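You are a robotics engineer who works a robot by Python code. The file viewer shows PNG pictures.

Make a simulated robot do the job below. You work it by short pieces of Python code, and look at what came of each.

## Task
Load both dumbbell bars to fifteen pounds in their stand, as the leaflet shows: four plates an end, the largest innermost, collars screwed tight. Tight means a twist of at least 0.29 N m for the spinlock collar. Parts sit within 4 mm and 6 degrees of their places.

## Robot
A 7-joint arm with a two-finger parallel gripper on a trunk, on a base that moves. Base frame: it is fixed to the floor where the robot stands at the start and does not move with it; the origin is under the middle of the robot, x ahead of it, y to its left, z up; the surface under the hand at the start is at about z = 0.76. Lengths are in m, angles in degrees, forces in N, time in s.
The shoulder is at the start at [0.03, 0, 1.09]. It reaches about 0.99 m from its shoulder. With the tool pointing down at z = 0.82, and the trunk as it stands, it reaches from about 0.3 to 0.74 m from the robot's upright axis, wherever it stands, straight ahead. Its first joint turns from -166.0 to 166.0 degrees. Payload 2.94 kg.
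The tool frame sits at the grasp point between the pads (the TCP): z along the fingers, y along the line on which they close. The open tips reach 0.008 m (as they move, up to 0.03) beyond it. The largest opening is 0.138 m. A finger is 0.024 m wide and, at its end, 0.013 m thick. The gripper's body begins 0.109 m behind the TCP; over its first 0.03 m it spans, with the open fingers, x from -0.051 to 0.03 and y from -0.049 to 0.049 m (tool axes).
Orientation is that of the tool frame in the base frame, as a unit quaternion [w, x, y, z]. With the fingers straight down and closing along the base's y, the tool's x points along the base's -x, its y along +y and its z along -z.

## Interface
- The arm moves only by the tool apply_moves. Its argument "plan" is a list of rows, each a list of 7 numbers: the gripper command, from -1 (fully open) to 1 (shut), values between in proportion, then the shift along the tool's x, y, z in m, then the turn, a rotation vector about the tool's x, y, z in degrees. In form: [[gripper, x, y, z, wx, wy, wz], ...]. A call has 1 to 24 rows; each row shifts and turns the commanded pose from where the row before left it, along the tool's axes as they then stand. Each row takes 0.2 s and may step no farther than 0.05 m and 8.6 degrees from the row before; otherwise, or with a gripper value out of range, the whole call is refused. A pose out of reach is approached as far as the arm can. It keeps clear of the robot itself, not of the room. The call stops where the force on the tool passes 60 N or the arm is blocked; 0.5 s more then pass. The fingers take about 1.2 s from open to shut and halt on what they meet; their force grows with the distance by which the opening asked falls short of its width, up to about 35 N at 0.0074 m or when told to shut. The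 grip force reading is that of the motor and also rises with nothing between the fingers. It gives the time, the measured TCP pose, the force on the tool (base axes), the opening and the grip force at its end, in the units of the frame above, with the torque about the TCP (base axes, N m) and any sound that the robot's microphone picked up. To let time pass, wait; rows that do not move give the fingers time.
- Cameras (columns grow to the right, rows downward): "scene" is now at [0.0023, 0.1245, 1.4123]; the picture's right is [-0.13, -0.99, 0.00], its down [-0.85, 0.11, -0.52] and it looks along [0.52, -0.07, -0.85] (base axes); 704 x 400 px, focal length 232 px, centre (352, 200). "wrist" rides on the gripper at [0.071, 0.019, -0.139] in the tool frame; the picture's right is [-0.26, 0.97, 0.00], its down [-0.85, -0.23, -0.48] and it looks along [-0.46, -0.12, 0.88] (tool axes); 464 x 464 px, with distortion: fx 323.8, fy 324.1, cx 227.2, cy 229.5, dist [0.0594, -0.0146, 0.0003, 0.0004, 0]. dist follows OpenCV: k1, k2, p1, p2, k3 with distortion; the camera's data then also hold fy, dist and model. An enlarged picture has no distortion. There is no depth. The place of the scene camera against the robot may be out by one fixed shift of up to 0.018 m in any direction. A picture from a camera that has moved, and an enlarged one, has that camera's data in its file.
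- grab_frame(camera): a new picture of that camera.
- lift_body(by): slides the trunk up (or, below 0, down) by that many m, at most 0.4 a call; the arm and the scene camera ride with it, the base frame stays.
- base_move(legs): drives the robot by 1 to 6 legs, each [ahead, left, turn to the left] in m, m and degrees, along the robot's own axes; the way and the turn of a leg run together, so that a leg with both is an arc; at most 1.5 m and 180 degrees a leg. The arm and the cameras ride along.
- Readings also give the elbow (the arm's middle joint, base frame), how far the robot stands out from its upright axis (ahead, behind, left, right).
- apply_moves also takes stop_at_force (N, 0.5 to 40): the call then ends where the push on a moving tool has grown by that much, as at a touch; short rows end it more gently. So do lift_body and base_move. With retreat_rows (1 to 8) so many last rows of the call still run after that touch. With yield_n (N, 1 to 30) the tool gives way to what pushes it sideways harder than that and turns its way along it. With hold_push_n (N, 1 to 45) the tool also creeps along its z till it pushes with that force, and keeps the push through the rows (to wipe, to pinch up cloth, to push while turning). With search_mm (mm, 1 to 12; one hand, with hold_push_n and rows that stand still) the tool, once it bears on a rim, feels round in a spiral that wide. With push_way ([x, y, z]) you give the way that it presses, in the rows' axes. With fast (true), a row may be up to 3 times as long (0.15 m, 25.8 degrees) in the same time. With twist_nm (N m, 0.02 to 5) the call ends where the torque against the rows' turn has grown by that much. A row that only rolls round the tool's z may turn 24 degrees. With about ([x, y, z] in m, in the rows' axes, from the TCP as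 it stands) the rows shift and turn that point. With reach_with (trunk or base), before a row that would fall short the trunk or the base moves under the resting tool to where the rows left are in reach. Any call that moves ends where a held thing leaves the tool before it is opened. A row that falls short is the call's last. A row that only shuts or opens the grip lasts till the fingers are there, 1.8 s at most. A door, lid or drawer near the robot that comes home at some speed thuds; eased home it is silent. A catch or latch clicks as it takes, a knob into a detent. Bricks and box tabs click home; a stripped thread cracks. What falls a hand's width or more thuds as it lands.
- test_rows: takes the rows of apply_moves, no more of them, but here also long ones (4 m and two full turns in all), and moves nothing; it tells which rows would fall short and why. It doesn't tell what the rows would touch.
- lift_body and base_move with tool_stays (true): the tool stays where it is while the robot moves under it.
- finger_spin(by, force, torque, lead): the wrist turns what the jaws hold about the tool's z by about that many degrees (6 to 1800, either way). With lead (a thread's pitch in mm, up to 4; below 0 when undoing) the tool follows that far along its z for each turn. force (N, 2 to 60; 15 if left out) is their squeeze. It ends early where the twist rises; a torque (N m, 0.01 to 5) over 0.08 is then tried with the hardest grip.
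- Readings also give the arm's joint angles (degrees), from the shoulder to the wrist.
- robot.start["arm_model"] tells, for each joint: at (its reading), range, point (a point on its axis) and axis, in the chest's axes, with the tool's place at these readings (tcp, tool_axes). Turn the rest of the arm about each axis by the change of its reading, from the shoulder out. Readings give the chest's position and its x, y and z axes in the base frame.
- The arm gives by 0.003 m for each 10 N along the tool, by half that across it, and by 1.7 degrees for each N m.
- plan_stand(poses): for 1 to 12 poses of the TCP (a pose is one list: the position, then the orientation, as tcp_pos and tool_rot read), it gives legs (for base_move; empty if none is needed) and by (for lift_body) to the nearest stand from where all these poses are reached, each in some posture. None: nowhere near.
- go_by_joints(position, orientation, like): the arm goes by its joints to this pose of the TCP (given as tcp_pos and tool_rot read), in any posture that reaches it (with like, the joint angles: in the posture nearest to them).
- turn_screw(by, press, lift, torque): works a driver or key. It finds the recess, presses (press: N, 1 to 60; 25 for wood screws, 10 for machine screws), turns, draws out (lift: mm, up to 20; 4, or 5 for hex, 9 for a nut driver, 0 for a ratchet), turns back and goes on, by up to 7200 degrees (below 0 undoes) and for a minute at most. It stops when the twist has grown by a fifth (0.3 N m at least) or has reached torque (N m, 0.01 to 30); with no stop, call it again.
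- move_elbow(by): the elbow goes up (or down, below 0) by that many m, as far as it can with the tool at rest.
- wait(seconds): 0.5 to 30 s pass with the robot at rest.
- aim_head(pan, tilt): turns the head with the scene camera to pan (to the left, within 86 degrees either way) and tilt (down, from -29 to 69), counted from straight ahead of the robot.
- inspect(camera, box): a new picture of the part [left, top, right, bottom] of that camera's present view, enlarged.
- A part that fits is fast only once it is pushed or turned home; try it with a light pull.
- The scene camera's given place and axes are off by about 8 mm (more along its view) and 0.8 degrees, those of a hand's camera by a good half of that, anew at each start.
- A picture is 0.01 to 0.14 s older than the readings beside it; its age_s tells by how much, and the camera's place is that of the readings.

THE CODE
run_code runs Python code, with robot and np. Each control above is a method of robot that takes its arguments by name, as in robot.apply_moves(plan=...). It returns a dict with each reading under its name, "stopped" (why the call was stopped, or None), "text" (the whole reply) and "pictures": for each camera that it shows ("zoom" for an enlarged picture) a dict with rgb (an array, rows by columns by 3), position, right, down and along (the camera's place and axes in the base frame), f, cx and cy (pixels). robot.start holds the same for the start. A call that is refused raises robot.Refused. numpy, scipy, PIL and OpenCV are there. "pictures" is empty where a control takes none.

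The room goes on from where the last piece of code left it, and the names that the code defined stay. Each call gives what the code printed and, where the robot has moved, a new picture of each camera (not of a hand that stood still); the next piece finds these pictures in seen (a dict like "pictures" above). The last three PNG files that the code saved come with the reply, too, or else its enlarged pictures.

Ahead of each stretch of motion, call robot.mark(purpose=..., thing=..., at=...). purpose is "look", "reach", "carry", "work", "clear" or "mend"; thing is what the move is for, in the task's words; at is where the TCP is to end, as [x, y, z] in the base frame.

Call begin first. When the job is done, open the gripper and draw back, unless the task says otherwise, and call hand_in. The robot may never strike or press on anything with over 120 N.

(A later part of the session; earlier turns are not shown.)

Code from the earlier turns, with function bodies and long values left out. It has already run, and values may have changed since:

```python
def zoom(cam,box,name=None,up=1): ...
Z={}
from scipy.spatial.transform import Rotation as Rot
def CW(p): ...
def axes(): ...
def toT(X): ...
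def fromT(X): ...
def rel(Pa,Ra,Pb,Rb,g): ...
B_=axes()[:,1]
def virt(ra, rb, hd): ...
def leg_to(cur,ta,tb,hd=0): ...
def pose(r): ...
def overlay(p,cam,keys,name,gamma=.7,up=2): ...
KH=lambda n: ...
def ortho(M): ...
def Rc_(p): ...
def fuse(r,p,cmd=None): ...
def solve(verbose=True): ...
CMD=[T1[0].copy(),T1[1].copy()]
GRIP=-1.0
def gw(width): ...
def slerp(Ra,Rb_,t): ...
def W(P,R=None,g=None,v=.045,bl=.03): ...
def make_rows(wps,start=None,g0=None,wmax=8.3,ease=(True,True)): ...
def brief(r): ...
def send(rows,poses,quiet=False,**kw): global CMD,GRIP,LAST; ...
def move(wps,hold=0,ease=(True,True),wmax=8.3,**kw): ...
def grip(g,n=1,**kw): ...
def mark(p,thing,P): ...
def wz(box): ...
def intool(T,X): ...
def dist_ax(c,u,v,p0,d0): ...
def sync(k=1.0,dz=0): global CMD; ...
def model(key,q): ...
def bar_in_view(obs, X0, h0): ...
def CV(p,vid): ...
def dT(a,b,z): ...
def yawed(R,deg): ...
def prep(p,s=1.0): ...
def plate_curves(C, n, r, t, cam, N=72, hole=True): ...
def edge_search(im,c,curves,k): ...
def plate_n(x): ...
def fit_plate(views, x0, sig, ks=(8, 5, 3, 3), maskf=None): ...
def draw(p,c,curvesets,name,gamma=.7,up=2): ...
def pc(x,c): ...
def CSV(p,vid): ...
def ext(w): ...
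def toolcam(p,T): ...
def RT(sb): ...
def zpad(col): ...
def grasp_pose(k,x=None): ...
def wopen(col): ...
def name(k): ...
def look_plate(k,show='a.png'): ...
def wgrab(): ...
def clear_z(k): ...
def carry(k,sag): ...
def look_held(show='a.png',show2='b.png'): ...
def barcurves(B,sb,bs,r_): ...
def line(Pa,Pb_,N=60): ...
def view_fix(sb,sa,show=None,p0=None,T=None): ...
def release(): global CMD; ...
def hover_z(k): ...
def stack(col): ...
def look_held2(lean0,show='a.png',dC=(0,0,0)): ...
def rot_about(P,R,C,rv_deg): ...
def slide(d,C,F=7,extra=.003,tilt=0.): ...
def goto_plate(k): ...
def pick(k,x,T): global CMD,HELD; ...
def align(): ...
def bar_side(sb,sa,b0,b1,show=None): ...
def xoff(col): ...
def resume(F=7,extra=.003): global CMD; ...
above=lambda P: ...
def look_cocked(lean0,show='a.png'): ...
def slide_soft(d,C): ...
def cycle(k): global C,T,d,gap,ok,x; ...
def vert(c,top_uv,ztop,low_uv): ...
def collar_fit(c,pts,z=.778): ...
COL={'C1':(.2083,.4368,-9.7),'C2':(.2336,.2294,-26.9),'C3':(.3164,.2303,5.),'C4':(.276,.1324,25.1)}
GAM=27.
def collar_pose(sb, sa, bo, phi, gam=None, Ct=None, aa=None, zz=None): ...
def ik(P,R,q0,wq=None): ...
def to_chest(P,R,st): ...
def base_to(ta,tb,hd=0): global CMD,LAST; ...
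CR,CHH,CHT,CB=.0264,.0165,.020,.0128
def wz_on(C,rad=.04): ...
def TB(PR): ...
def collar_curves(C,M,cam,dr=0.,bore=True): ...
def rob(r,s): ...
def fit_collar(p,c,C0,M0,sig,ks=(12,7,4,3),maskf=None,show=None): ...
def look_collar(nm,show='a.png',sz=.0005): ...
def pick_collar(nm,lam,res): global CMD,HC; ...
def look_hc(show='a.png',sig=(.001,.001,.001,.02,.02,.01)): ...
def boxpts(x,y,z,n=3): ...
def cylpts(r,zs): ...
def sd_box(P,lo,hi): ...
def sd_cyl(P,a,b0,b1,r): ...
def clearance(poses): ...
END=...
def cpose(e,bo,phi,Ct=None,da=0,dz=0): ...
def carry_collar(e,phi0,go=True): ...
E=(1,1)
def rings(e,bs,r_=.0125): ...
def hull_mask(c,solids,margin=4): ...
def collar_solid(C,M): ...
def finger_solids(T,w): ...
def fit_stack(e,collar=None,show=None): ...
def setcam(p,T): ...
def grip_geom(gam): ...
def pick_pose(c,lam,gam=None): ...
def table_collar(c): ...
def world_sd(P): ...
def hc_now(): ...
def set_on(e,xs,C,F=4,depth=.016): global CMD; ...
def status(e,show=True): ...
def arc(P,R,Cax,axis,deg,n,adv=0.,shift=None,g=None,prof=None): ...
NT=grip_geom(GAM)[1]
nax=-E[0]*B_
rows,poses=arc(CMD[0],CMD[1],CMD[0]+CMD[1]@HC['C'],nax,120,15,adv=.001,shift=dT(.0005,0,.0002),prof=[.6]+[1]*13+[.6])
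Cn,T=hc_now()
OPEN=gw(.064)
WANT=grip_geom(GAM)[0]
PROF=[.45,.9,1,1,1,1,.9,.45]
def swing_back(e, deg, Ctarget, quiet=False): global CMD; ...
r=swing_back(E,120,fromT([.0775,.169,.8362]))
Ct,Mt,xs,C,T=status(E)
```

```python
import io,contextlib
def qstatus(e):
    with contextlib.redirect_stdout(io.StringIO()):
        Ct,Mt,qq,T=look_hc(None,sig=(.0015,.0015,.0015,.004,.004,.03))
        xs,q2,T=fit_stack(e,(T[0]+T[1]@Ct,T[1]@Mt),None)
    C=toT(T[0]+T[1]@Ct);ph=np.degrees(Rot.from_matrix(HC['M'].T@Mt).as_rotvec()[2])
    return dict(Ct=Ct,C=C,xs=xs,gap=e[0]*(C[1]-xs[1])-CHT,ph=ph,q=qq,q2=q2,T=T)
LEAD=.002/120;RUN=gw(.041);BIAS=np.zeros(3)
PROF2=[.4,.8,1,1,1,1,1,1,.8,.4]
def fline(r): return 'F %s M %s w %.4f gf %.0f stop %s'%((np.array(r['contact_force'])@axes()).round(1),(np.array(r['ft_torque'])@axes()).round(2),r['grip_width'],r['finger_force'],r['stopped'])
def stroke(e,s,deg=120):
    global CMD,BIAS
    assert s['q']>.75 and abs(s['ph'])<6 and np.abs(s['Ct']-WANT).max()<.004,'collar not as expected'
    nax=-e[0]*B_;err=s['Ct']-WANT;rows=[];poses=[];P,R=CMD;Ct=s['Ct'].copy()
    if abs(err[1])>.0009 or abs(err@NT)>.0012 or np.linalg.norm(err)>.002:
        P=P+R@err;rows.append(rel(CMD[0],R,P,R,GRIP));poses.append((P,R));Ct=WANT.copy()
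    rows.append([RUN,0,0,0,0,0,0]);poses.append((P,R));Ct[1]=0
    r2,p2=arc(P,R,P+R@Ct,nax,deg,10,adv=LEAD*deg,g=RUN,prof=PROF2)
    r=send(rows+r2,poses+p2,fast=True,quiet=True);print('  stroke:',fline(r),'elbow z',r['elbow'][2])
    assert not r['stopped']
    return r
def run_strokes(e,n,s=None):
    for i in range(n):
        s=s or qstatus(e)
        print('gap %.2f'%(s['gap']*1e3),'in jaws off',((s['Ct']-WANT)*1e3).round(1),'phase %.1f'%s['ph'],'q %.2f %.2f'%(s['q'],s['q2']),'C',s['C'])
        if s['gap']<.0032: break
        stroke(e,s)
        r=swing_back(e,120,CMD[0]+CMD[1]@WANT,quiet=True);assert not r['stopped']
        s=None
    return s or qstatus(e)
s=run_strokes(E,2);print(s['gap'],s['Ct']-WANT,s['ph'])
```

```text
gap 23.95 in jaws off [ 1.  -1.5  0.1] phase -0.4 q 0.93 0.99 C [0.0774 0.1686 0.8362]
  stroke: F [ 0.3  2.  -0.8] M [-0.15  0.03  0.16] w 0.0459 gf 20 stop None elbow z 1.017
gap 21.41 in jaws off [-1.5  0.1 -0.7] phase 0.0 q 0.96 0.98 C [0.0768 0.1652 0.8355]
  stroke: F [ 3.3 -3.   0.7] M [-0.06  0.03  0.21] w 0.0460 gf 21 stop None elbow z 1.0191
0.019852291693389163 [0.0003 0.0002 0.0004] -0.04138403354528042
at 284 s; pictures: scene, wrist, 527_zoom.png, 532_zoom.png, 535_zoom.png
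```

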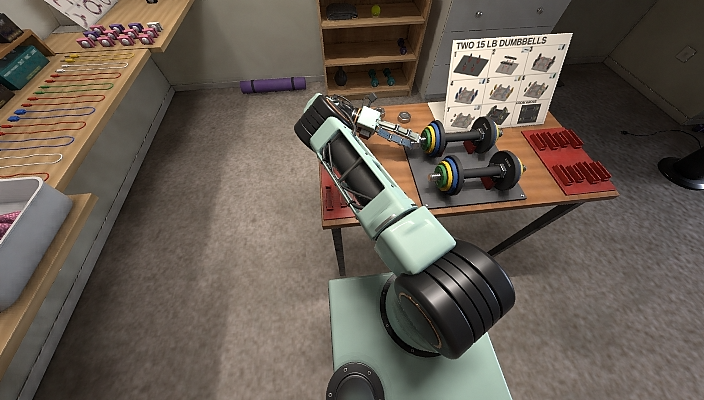

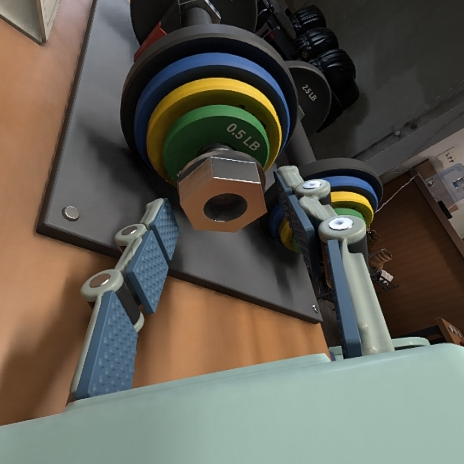

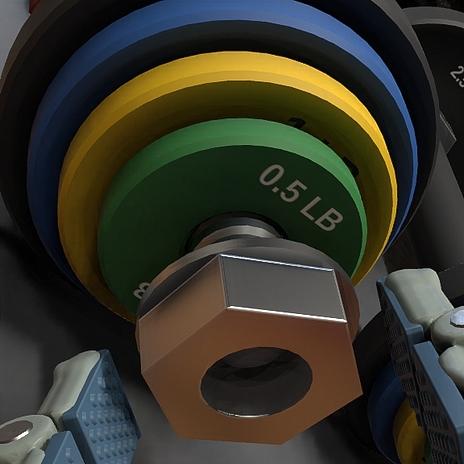

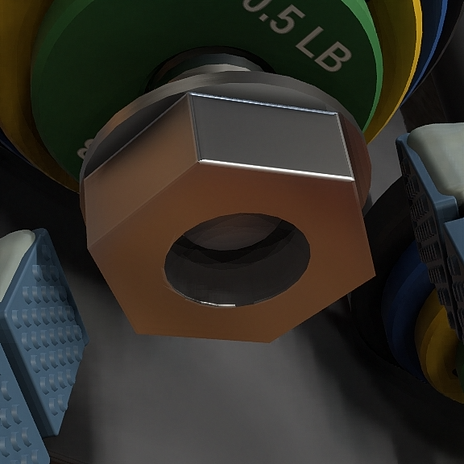

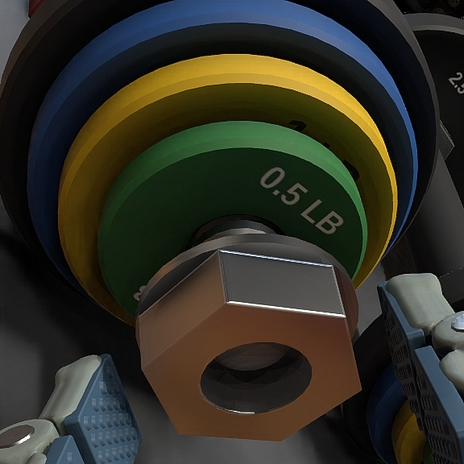

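```python
LEAD=.00205/120
s=run_strokes(E,9,s);print(s['gap'],s['Ct']-WANT,s['ph'])
Z['t']=zoom('scene',[395,115,505,190]);overlay(Z['t'],'s',[],'c.png')
```

```text
gap 19.85 in jaws off [0.3 0.2 0.4] phase -0.0 q 0.97 0.96 C [0.0768 0.1642 0.8355]
  stroke: F [ 3.8 -2.1  0.7] M [-0.1   0.02  0.18] w 0.0458 gf 20 stop None elbow z 1.0211
gap 17.81 in jaws off [2.  0.7 0.7] phase 0.3 q 0.98 0.97 C [0.0777 0.1623 0.8353]
  stroke: F [ 1.9  2.2 -7.7] M [0.2  0.05 0.07] w 0.0459 gf 21 stop None elbow z 1.03
gap 15.94 in jaws off [-0.8 -0.5  0.4] phase 0.2 q 0.97 0.97 C [0.0768 0.161  0.8354]
  stroke: F [ 2.6 -0.1 -4.6] M [-0.04  0.09  0.3 ] w 0.0460 gf 21 stop None elbow z 1.0368
gap 13.71 in jaws off [ 0.8 -1.9 -0.9] phase -0.3 q 0.92 0.96 C [0.0767 0.1575 0.8354]
  stroke: F [-1.4  2.1  1.3] M [0.07 0.07 0.  ] w 0.0459 gf 20 stop None elbow z 1.035
gap 11.92 in jaws off [0.  1.  0.1] phase -0.1 q 0.93 0.96 C [0.0773 0.1567 0.8359]
  stroke: F [ 1.4 -0.9  0.8] M [0.07 0.04 0.05] w 0.0459 gf 20 stop None elbow z 1.0401
gap 9.69 in jaws off [ 0.1 -0.5  0.1] phase -0.1 q 0.94 0.96 C [0.077  0.154  0.8358]
  stroke: F [ 4.5  0.9 -2.9] M [-0.11  0.05  0.18] w 0.0460 gf 20 stop None elbow z 1.0397
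gap 7.81 in jaws off [ 0.7 -0.2 -0.1] phase -0.2 q 0.96 0.95 C [0.0772 0.1526 0.8352]
  stroke: F [ 4.9 -0.1 -2.8] M [0.12 0.04 0.12] w 0.0460 gf 21 stop None elbow z 1.0488
gap 6.11 in jaws off [-1.   1.1 -0.8] phase 0.1 q 0.92 0.96 C [0.077  0.1509 0.8358]
  stroke: F [ 7.5 -0.6 -1.7] M [-0.18  0.06  0.15] w 0.0460 gf 21 stop None elbow z 1.0517
gap 3.95 in jaws off [ 1.  -0.3 -0.6] phase -0.3 q 0.95 0.97 C [0.0777 0.1488 0.8351]
  stroke: F [ 1.9 -2.5 -2.9] M [-0.16  0.04  0.24] w 0.0460 gf 21 stop None elbow z 1.0553
0.0023516702073558306 [-0.0013  0.      0.0001] -0.4038949157886189
at 341 s; pictures: scene, wrist, c.png
```

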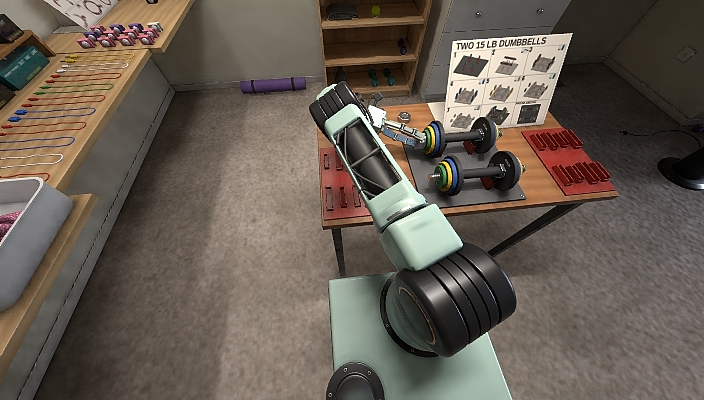

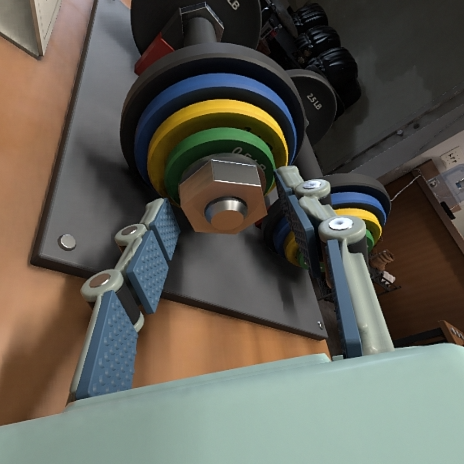

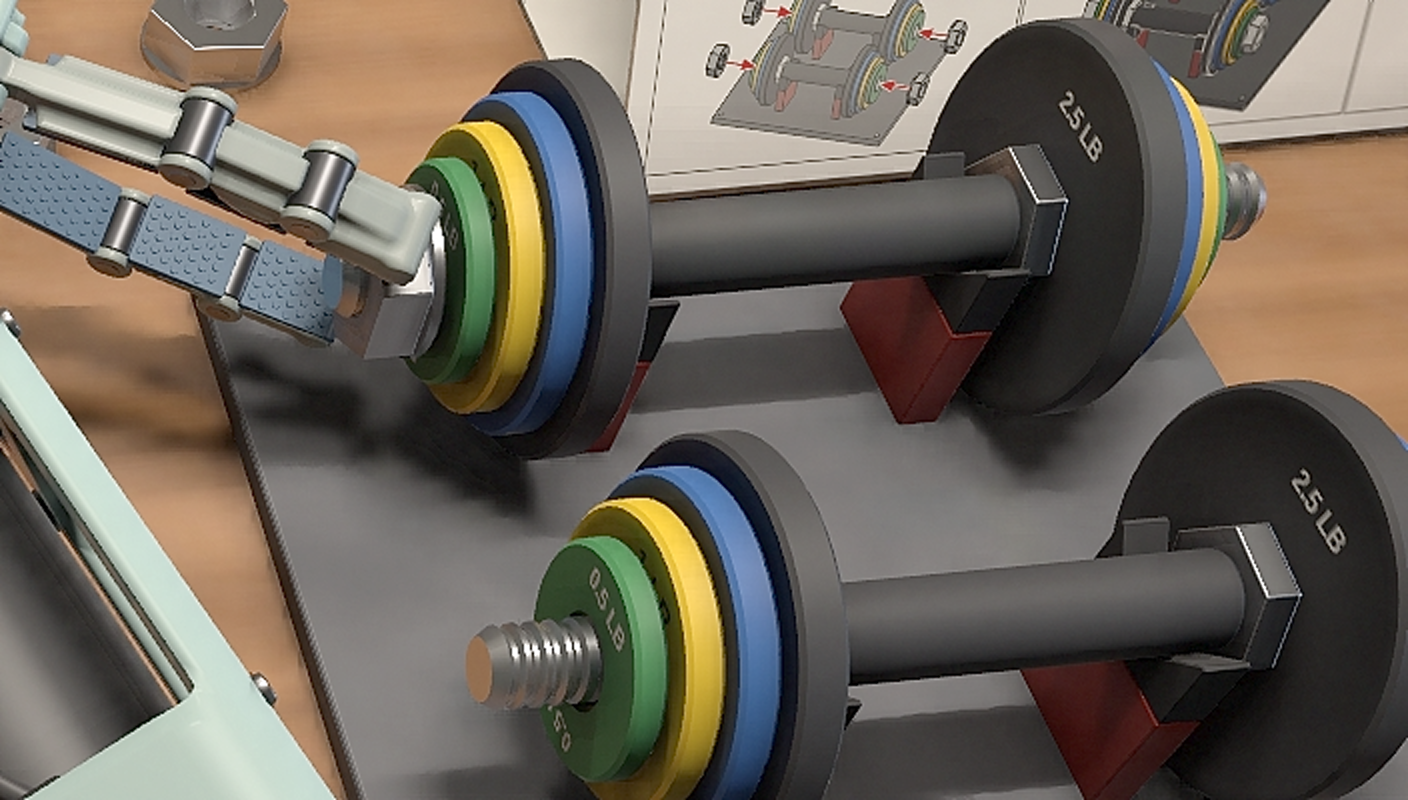

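```python
HARD=gw(.0372)
def twist(r,e):
    # torque about the bar's axis that opposes tightening
    P,R=pose(r);F=np.array(r['contact_force']);M=np.array(r['ft_torque']);C=P+R@WANT
    return -(M+np.cross(P-C,F))@(-e[0]*B_)
def turned(r,R0,e): return np.degrees(Rot.from_matrix(pose(r)[1]@R0.T).as_rotvec())@(-e[0]*B_)
def tstroke(e,s,deg=120,tw=.45,slow_from=None,lo=3.,hi=8.):
    global CMD
    assert s['q']>.75 and abs(s['ph'])<8 and np.abs(s['Ct']-WANT).max()<.004,'collar not as expected'
    nax=-e[0]*B_;err=s['Ct']-WANT;rows=[];poses=[];P,R=CMD;Ct=s['Ct'].copy();R0=R.copy()
    if abs(err[1])>.0009 or abs(err@NT)>.0012 or np.linalg.norm(err)>.002:
        P=P+R@err;rows.append(rel(CMD[0],R,P,R,GRIP));poses.append((P,R));Ct=WANT.copy()
    rows.append([HARD,0,0,0,0,0,0]);poses.append((P,R));Ct[1]=0
    sf=max(0,(s['gap']-.0008)/LEAD) if slow_from is None else slow_from
    st=[];tot=0
    while tot<deg-1e-6:
        d=hi if tot+hi<=sf else lo
        if not st: d=min(d,4.)
        st.append(d);tot+=d
    r2,p2=arc(P,R,P+R@Ct,nax,deg,len(st),adv=LEAD*deg,g=HARD,prof=st)
    allr=rows+r2;allp=poses+p2
    r=send(allr,allp,quiet=True,twist_nm=tw)
    d=turned(r,R0,e);print(len(allr),'rows; turned %.1f twist %.2f'%(d,twist(r,e)),fline(r));
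    if r['stopped']: print(r['text']);CMD=[x.copy() for x in pose(r)]
    return r,d
r,d=tstroke(E,s,lo=4.)
```

```text
21 rows; turned 119.8 twist 0.03 F [2.9 2.3 1.8] M [-0.01  0.    0.23] w 0.0459 gf 35 stop None
at 346 s; pictures: scene, wrist
```

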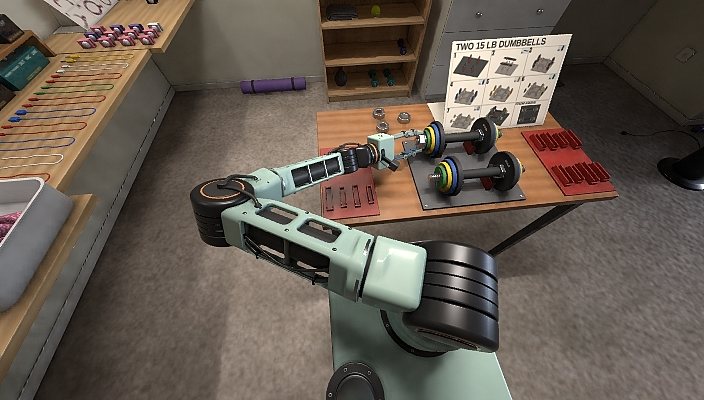

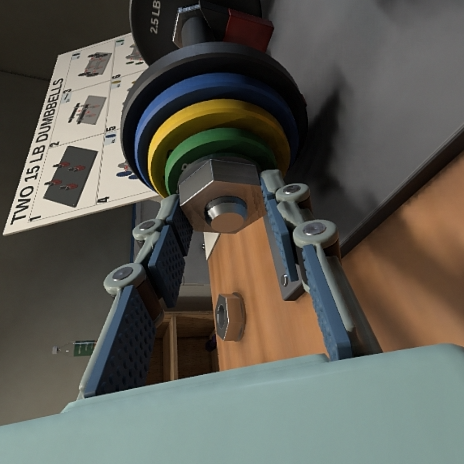

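```python
r=swing_back(E,120,CMD[0]+CMD[1]@WANT)
s=qstatus(E);print('gap %.2f'%(s['gap']*1e3),'off',((s['Ct']-WANT)*1e3).round(1),'phase %.1f'%s['ph'],s['q'],s['q2'],s['C'],s['xs'])
```

```text
t348.8 T [0.084  0.1605 0.8413] err mm [-3.8 -1.7 -0.4] deg [0.07 0.28 0.17] F [0.3 0.3 0.1] M [ 0.06 -0.01 -0.05] w 0.0642 gf 0.0 stop: None {}
gap 0.71 off [ 1.  -2.  -1.2] phase -0.5 0.9916666666666667 0.9423076923076923 [0.0773 0.1442 0.8355] [0.0773 0.1235 0.8349]
at 349 s; pictures: scene, wrist, 616_zoom.png, 619_zoom.png
```

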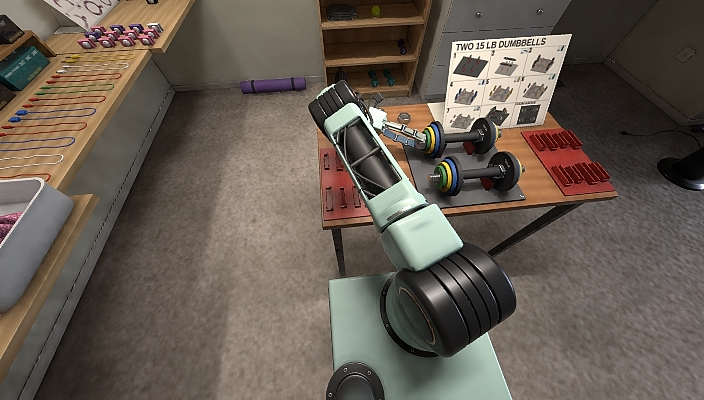

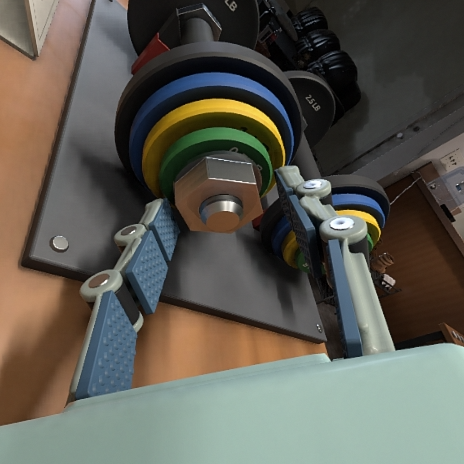

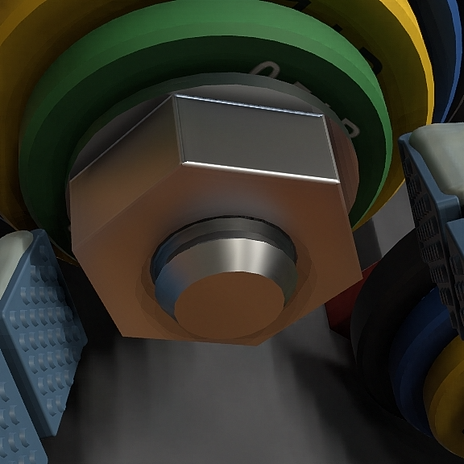

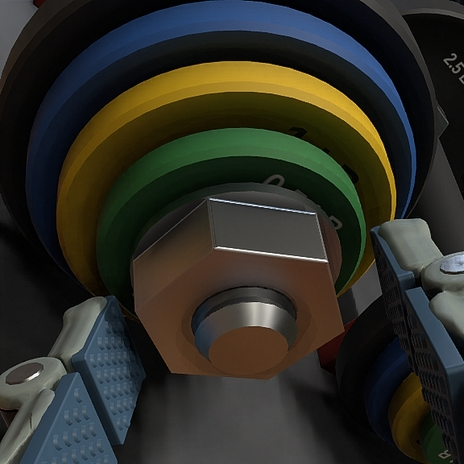

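```python
S_before=wz([100,20,340,260]) if False else None
r,d=tstroke(E,s,tw=.5,lo=4.)
```

```text
32 rows; turned 86.7 twist -0.15 F [ 0.3 -0.6  0. ] M [ 0.08 -0.15  0.21] w 0.0459 gf 29 stop stopped in row 24: the torque grew by the amount asked; the commanded pose is now the measured one
clock: 354.9
tcp_pos: [0.4128, 0.207, 0.8448]
tool_rot: [-0.167, -0.568, 0.619, -0.516]
contact_force: [0.4, -0.5, 0.0]
ft_torque: [0.11, -0.13, 0.21]
grip_width: 0.0459
finger_force: 28.7
joint angles: [-50.3, 70.2, -49.3, 105.5, -35.1, 34.0, -18.4]
elbow: [0.0655, 0.5378, 1.1918]
joints allow a turn about the tool's z of: [260.0, -170.0]
trunk travel left (down, up): [-0.309, 0.145]
robot x, y, heading: [-0.1465, 0.2356, 12.2]
stands out: [0.582, 0.283, 0.327, 0.283]
chest position: [-0.1451, 0.2361, 1.0879]
chest axes: [[0.9782, 0.2075, 0.0], [-0.2075, 0.9782, 0.0], [0.0, 0.0, 1.0]]
head pan, tilt: [-7.3, 58.6]
stopped in row 24: the torque grew by the amount asked; the commanded pose is now the measured one
at 355 s; pictures: scene, wrist
```

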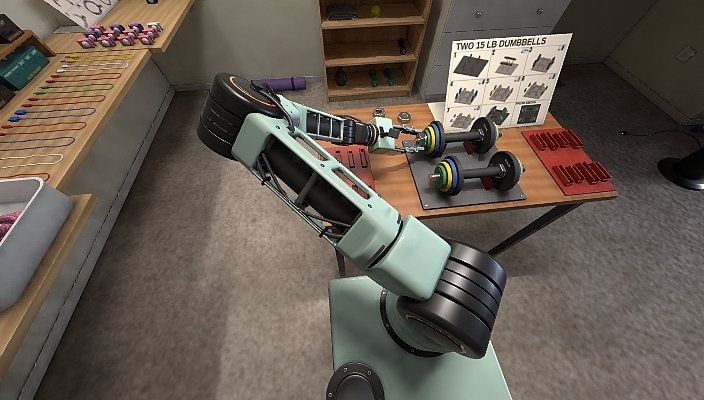

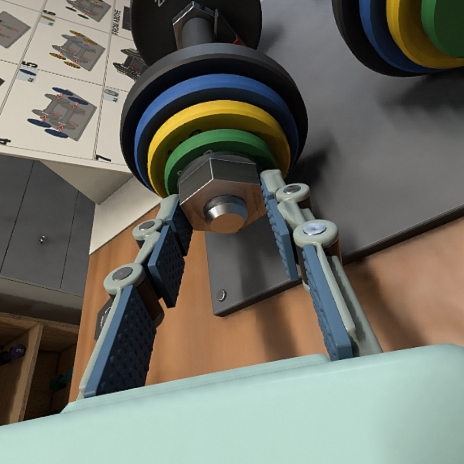

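```python
def snug(e,deg=2.,n=4,tw=.8):
    global CMD
    nax=-e[0]*B_;R0=CMD[1].copy()
    rows,poses=arc(CMD[0],CMD[1],CMD[0]+CMD[1]@WANT,nax,deg,n,g=HARD)
    for _ in range(2): rows.append([HARD,0,0,0,0,0,0]);poses.append(poses[-1])
    r=send(rows,poses,quiet=True,twist_nm=tw)
    print('snug: turned %.2f twist %.2f'%(turned(r,R0,e),twist(r,e)),fline(r))
    if r['stopped']: CMD=[x.copy() for x in pose(r)]
    return r
z0=wz([120,0,330,240])
r=snug(E,2.,4)
```

```text
snug: turned 1.39 twist -0.12 F [ 0.7 -0.6 -1.2] M [ 0.03 -0.12  0.25] w 0.0459 gf 28 stop None
at 357 s; pictures: scene, wrist, 623_zoom.png
```

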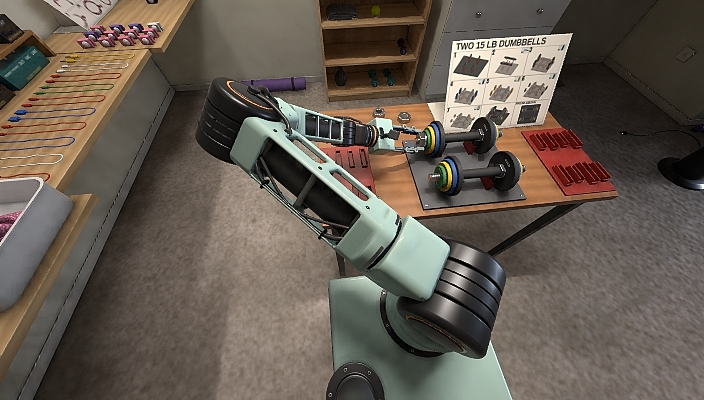

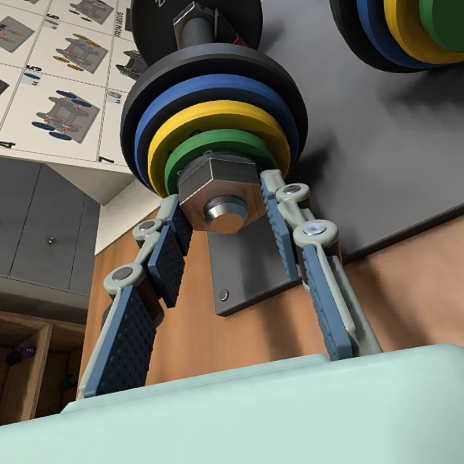

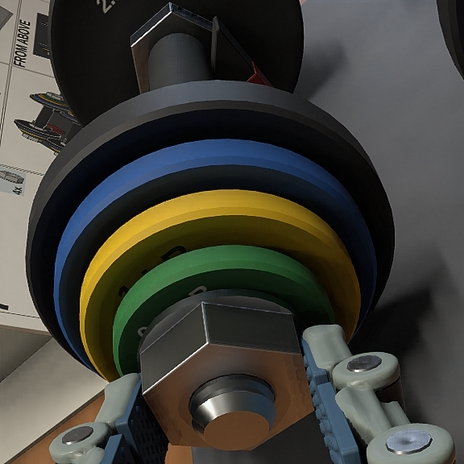

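```python
r=snug(E,5.,4,tw=.9);print(r['text'])
```

```text
snug: turned 3.91 twist 0.74 F [0.5 2.  0.7] M [0.27 0.73 0.16] w 0.0459 gf 29 stop None
clock: 359.0
tcp_pos: [0.4112, 0.2069, 0.8441]
tool_rot: [-0.129, -0.544, 0.63, -0.539]
contact_force: [0.1, 2.1, 0.7]
mean force: [0.04, 2.8, 0.14]
ft_torque: [0.12, 0.77, 0.16]
grip_width: 0.0459
finger_force: 29.0
joint angles: [-53.4, 73.1, -52.0, 107.7, -34.5, 30.2, -11.5]
elbow: [0.0504, 0.551, 1.1713]
joints allow a turn about the tool's z of: [260.0, -180.0]
trunk travel left (down, up): [-0.309, 0.145]
robot x, y, heading: [-0.1465, 0.2356, 12.2]
stands out: [0.582, 0.283, 0.343, 0.283]
chest position: [-0.1451, 0.2363, 1.0879]
chest axes: [[0.9782, 0.2076, -0.0001], [-0.2076, 0.9782, -0.0002], [0.0001, 0.0002, 1.0]]
head pan, tilt: [-7.3, 58.6]
at 359 s; pictures: scene, wrist
```

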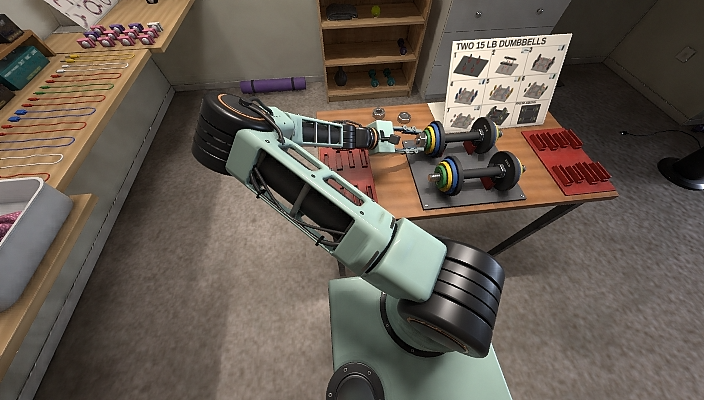

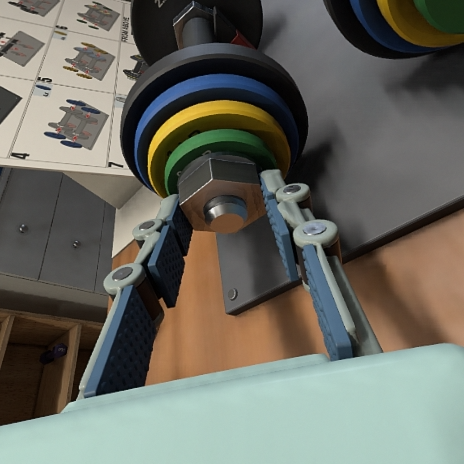

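```python
print(COL)
def leave_collar(e):
    # let go and take the wind-up out of the arm on the way
    mark('clear','spinlock collar',CMD[0]+dT(0,e[0]*.04,.02))
    return grip(gw(.068))
def hover_path(nm,lam,e):
    Pg,Rg=TB(pick_pose(COL[nm],lam))
    P1=CMD[0]+dT(0,e[0]*.035,.006);P2=CMD[0]+dT(0,e[0]*.065,.07)
    return Pg,Rg,[W(P1,v=.02,bl=.012),W(P2,slerp(CMD[1],Rg,.2),v=.04,bl=.03),W(Pg+dT(0,0,.10),Rg,gw(.068),bl=.03),W(Pg+dT(0,0,.045),v=.03)]
Pg,Rg,w=hover_path('C3',185,E)
rows,poses=make_rows(w,g0=gw(.068));print(len(rows),clearance(poses[3:]));print(robot.test_rows(plan=rows[:24])['text'])
```

```text
{'C1': (np.float64(0.20930090304558382), np.float64(0.43756188726655365), np.float64(-9.791996644200774)), 'C2': (0.2336, 0.2294, -26.9), 'C3': (0.3164, 0.2303, 5.0), 'C4': (0.276, 0.1324, 25.1)}
17 {'table': (0.076, 'knuckle', 13), 'stand': (0.107, 'knuckle', 0), 'racks': (0.093, 'knuckle', 4), 'dumbbells': (0.081, 'knuckle', 0), 'leaflet': (0.161, 'knuckle', 11)}
every row is in reach
at 359 s; pictures: scene, wrist
```

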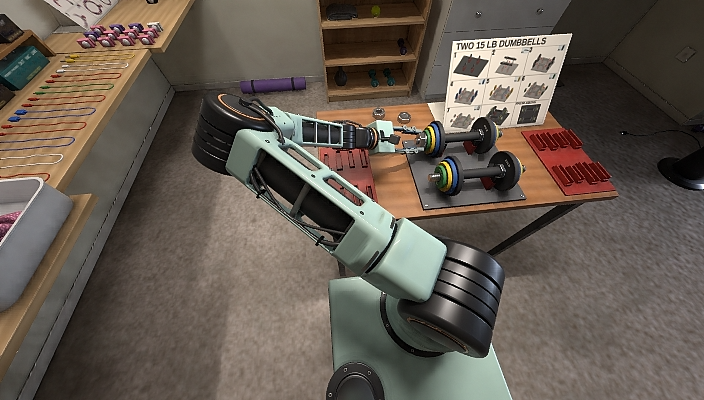

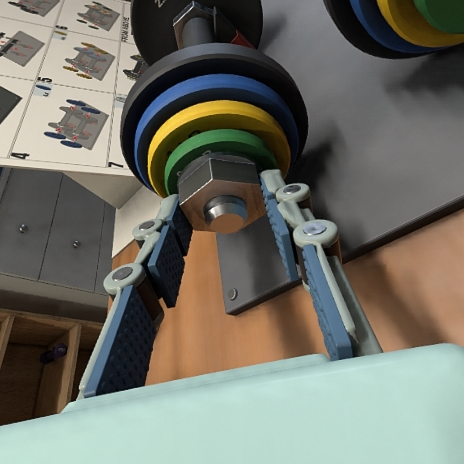

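```python
r=leave_collar(E)
mark('reach','spinlock collar',Pg)
r=move(w);print(r['joint angles'])
res=look_collar('C3')
```

```text
t359.8 T [0.0724 0.1584 0.8441] err mm [ 0.4 -2.  -0.1] deg [-0.3   0.14  0.14] F [-0.3 -0.4  0.3] M [-0.02 -0.02  0.01] w 0.0679 gf 0.1 stop: None {}
t363.6 T [0.3082 0.2281 0.8421] err mm [ 1.9 -1.3 -0.5] deg [ 0.04 -0.12  0.02] F [ 0.  -0.3 -0.3] M [ 0.02  0.02 -0.01] w 0.0679 gf 0.1 stop: None {}
[4.1, 57.4, -7.5, 67.6, 23.1, 30.4, -28.7]
C3 [0.3174 0.2303 0.7805] 4.8 q 0.93 was (0.3164, 0.2303, 5.0)
at 364 s; pictures: scene, wrist, a.png
```

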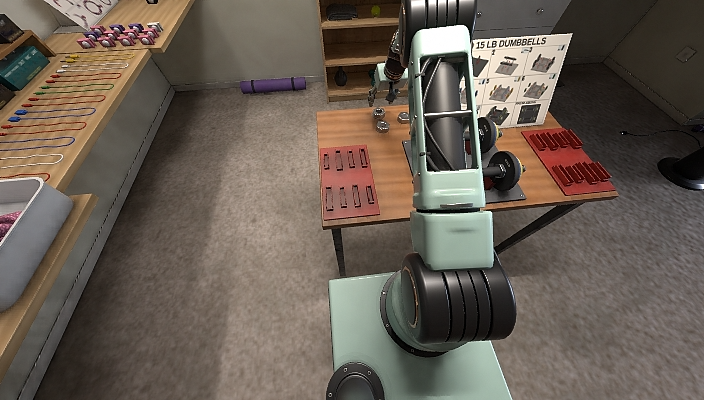

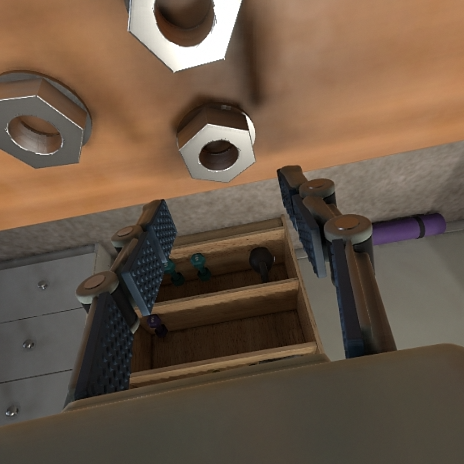

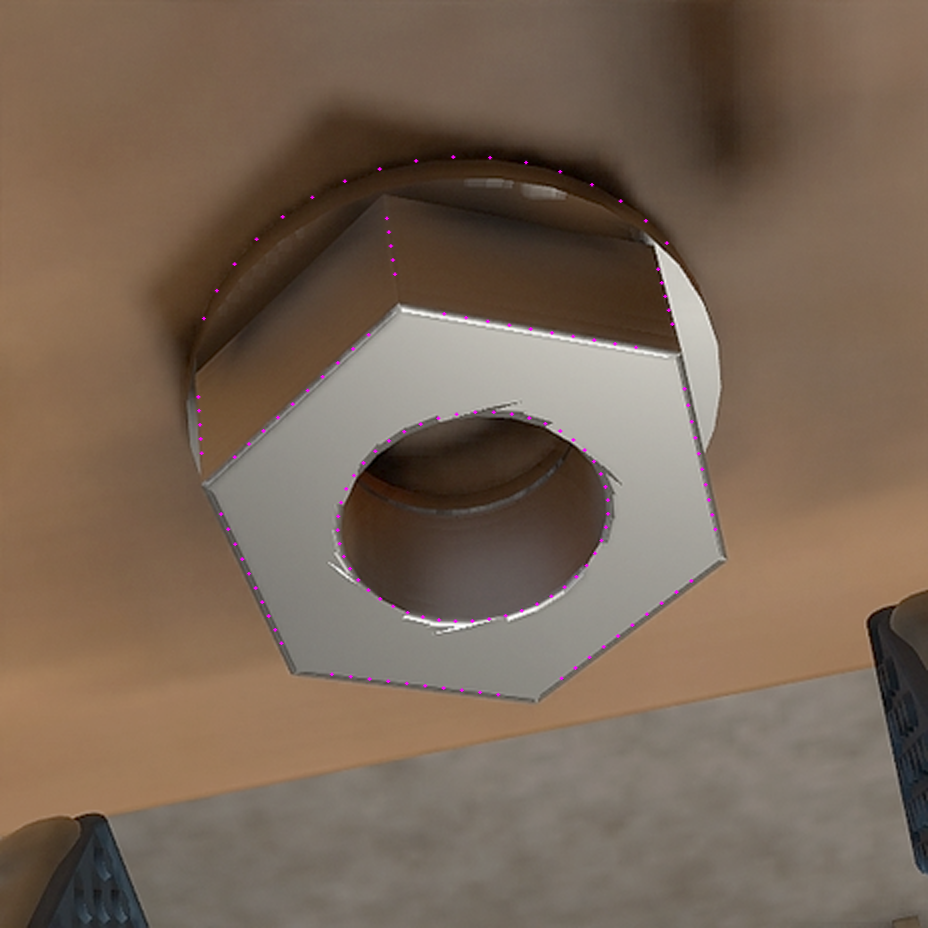

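```python
r=pick_collar('C3',185,res)
Ct,Mt,qq,T=look_hc()
HC['C']=(HC['C']+Ct)/2;HC['C'][1]=0;print(HC['C'])
```

```text
t364.9 T [0.3071 0.2285 0.7971] err mm [-0.2 -0.9 -0.8] deg [ 0.05  0.13 -0.26] F [-0.2  0.5 -0.9] M [ 0.02 -0.06 -0.01] w 0.0679 gf 0.0 stop: None {}
C3 [0.3176 0.2292 0.7804] 4.8 q 0.98 was (np.float64(0.31740504687970383), np.float64(0.23025984004996605), np.float64(4.8048487830385085))
collar in tool [-0.0017 -0.0004  0.0197] off mm [-0.4 -0.4 -0.2] along n -0.3
t366.1 T [0.3071 0.2284 0.797 ] err mm [-0.2 -1.  -0.9] deg [ 0.13  0.13 -0.12] F [-0.4 -0.1  0.5] M [-0.05 -0.05  0.02] w 0.0459 gf 34.2 stop: None {}
collar in tool [-0.0019 -0.0003  0.0201] tilt vs nominal deg [-0.1  -0.11 -0.07] q 0.99 | table [0.3178 0.2293 0.78  ] axis [ 0.0009  0.0036 -1.    ]
[-0.0018  0.      0.0199]
at 366 s; pictures: scene, wrist, a.png
```

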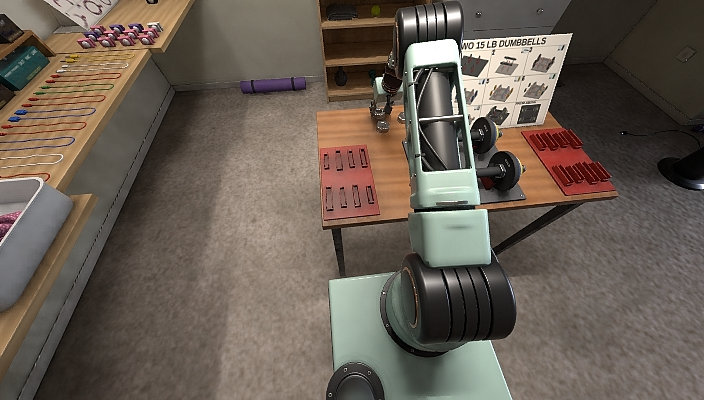

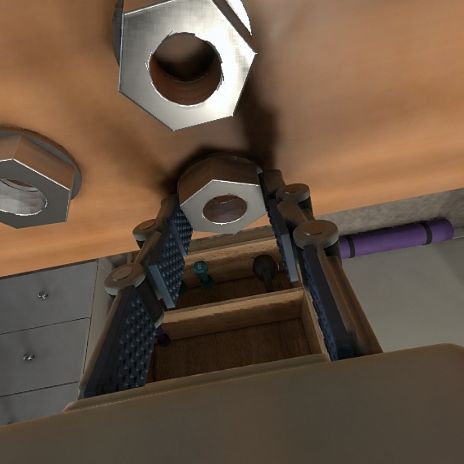

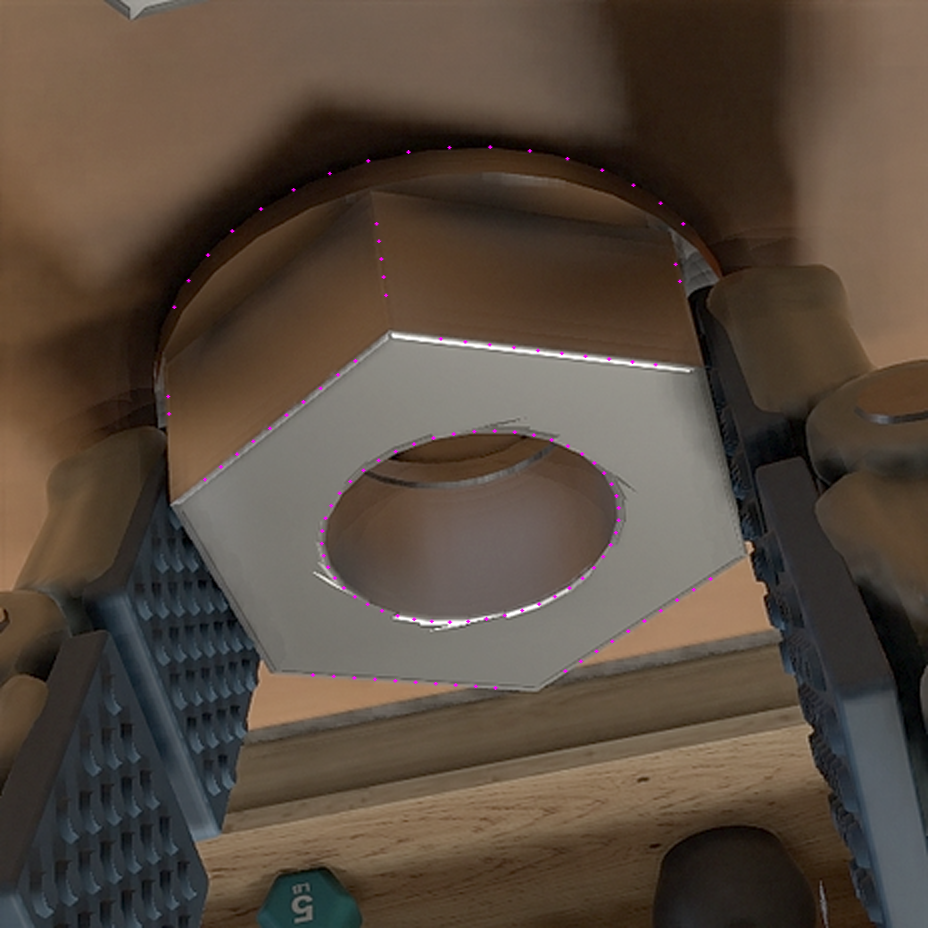

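```python
E=(1,-1)
def check_strokes(e,p0,p1):
    ps=[cpose(e,END[e]['tip']-.0275+CHT,ph) for ph in np.linspace(p0,p1,13)]
    print('stroke clearance',clearance(ps))
    pre=[(CMD[0]+[0,0,.11],CMD[1]),cpose(e,END[e]['tip']+.05,p0)]+ps
    rows=[];Pp,Rp=CMD
    for P,R in pre: rows.append(rel(Pp,Rp,P,R,GRIP));Pp,Rp=P,R
    print(robot.test_rows(plan=rows)['text'])
check_strokes(E,60,-60)
carry_collar(E,60,go=False)
```

```text
stroke clearance {'table': (0.025, 'knuckle', 0), 'stand': (0.013, 'knuckle', 0), 'racks': (0.038, 'motor', 12), 'dumbbells': (0.017, 'knuckle', 11), 'leaflet': (0.249, 'knuckle', 2)}
every row is in reach
26 {'table': (0.025, 'knuckle', 22), 'stand': (0.035, 'knuckle', 23), 'racks': (0.019, 'body', 22), 'dumbbells': (0.048, 'knuckle', 23), 'leaflet': (0.162, 'knuckle', 1)}
every row is in reach
at 366 s; pictures: scene, wrist
```

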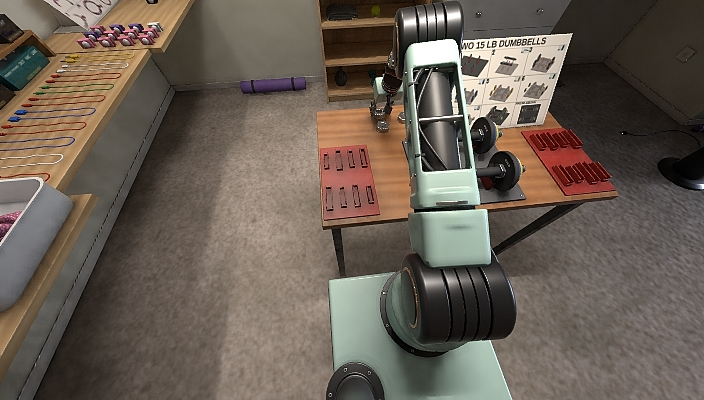

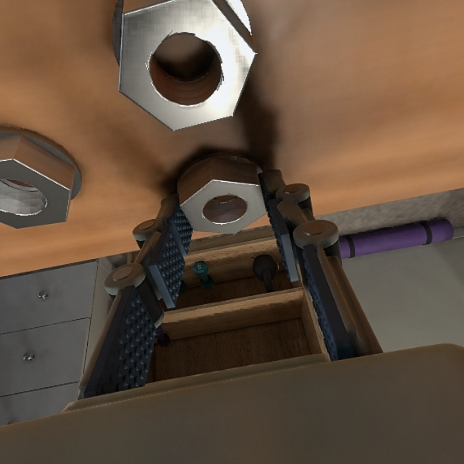

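```python
r=carry_collar(E,60);print(r['joint angles'],r['elbow'])
Ct,Mt,xs,C,T=status(E)
```

```text
26 {'table': (0.025, 'knuckle', 22), 'stand': (0.035, 'knuckle', 23), 'racks': (0.019, 'body', 22), 'dumbbells': (0.048, 'knuckle', 23), 'leaflet': (0.162, 'knuckle', 1)}
every row is in reach
t372.2 T [-0.0695  0.2001  0.8406] err mm [-0.2  1.5 -1.2] deg [0.21 0.04 0.02] F [-0.2  0.7 -1.2] M [ 0.08 -0.04  0.01] w 0.0459 gf 34.2 stop: None {}
[-25.4, 64.3, -12.0, 95.6, -40.1, 84.7, -85.0] [0.1561, 0.4432, 1.2136]
collar in tool [-0.0018 -0.0003  0.0199] tilt vs nominal deg [-0.03 -0.36 -0.27] q 0.98 | table [-0.0782  0.1832  0.8357] axis [-0.0045 -1.     -0.0043]
stack face centre [-0.0774  0.1225  0.835 ] vs expected mm [ 1.1  0.3 -0.7] q 0.97 115
off axis mm [-0.8 -0.2] flange to plate mm 40.68
at 372 s; pictures: scene, wrist, a.png, b.png
```

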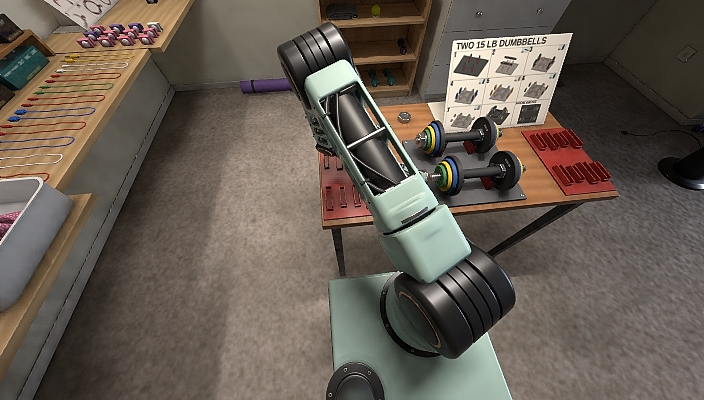

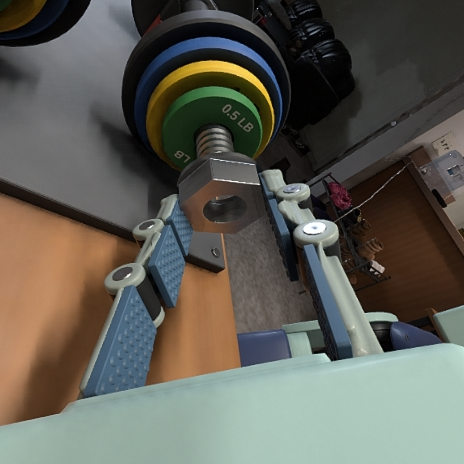

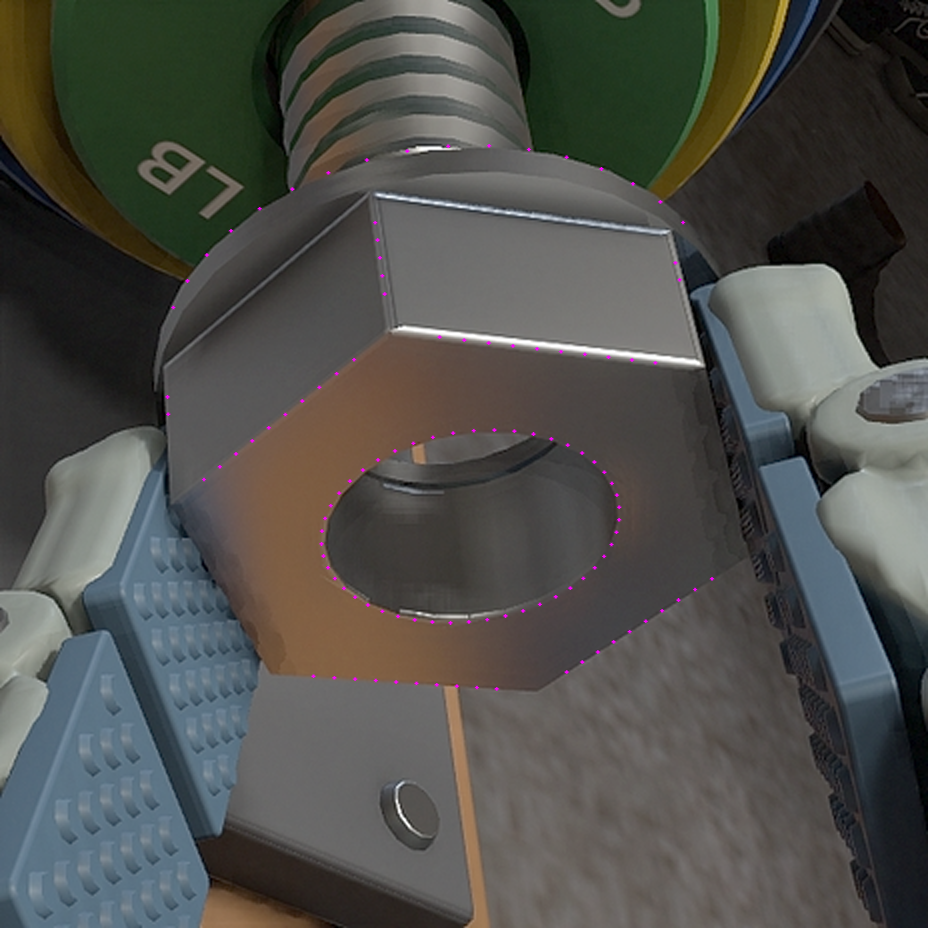

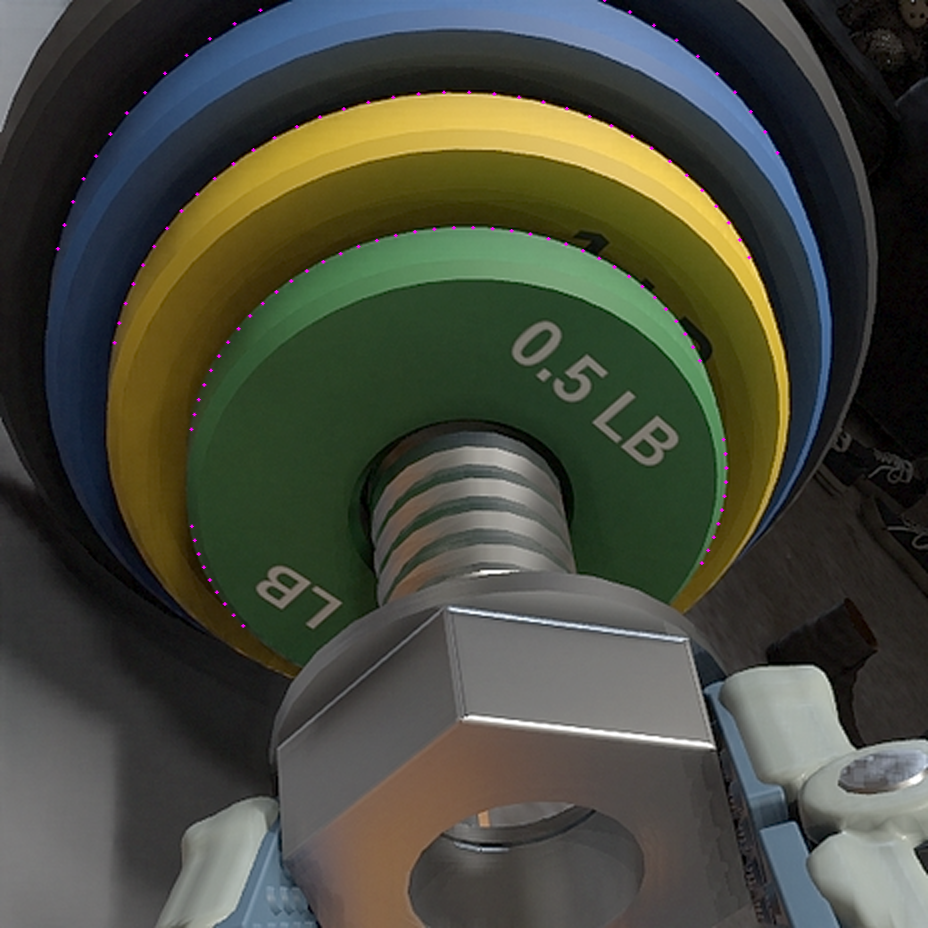

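```python
HC['C']=np.array([Ct[0],0,Ct[2]])
r=set_on(E,xs,C,F=6.5,depth=.012)
Ct,Mt,xs,C,T=status(E,show=False)
```

```text
correction [0.8 0.  0.2] gap 0.0132
t374.1 T [-0.0712  0.1859  0.8422] err mm [-2.7 12.5  0.2] deg [ 0.37  0.19 -0.09] F [ 0.2  0.8 -3.8] M [-0.04 -0.01  0.01] w 0.0459 gf 34.6 stop: stopped in row 7: the force on the tool changed by as much as was asked; the commanded pose now lies on the row's line, as far along as the tool got {}
collar at [-0.0796  0.1686  0.8364] flange past the tip mm 1.4
collar in tool [-0.0019 -0.0004  0.0201] tilt vs nominal deg [-0.3  -0.2  -0.28] q 0.9 | table [-0.0797  0.1685  0.8359] axis [-0.0058 -1.     -0.0036]
stack face centre [-0.0792  0.1228  0.8358] vs expected mm [-0.7  0.6  0.1] q 0.93 116
off axis mm [-0.5 -0.7] flange to plate mm 25.68
at 374 s; pictures: scene, wrist, 660_zoom.png, 663_zoom.png
```

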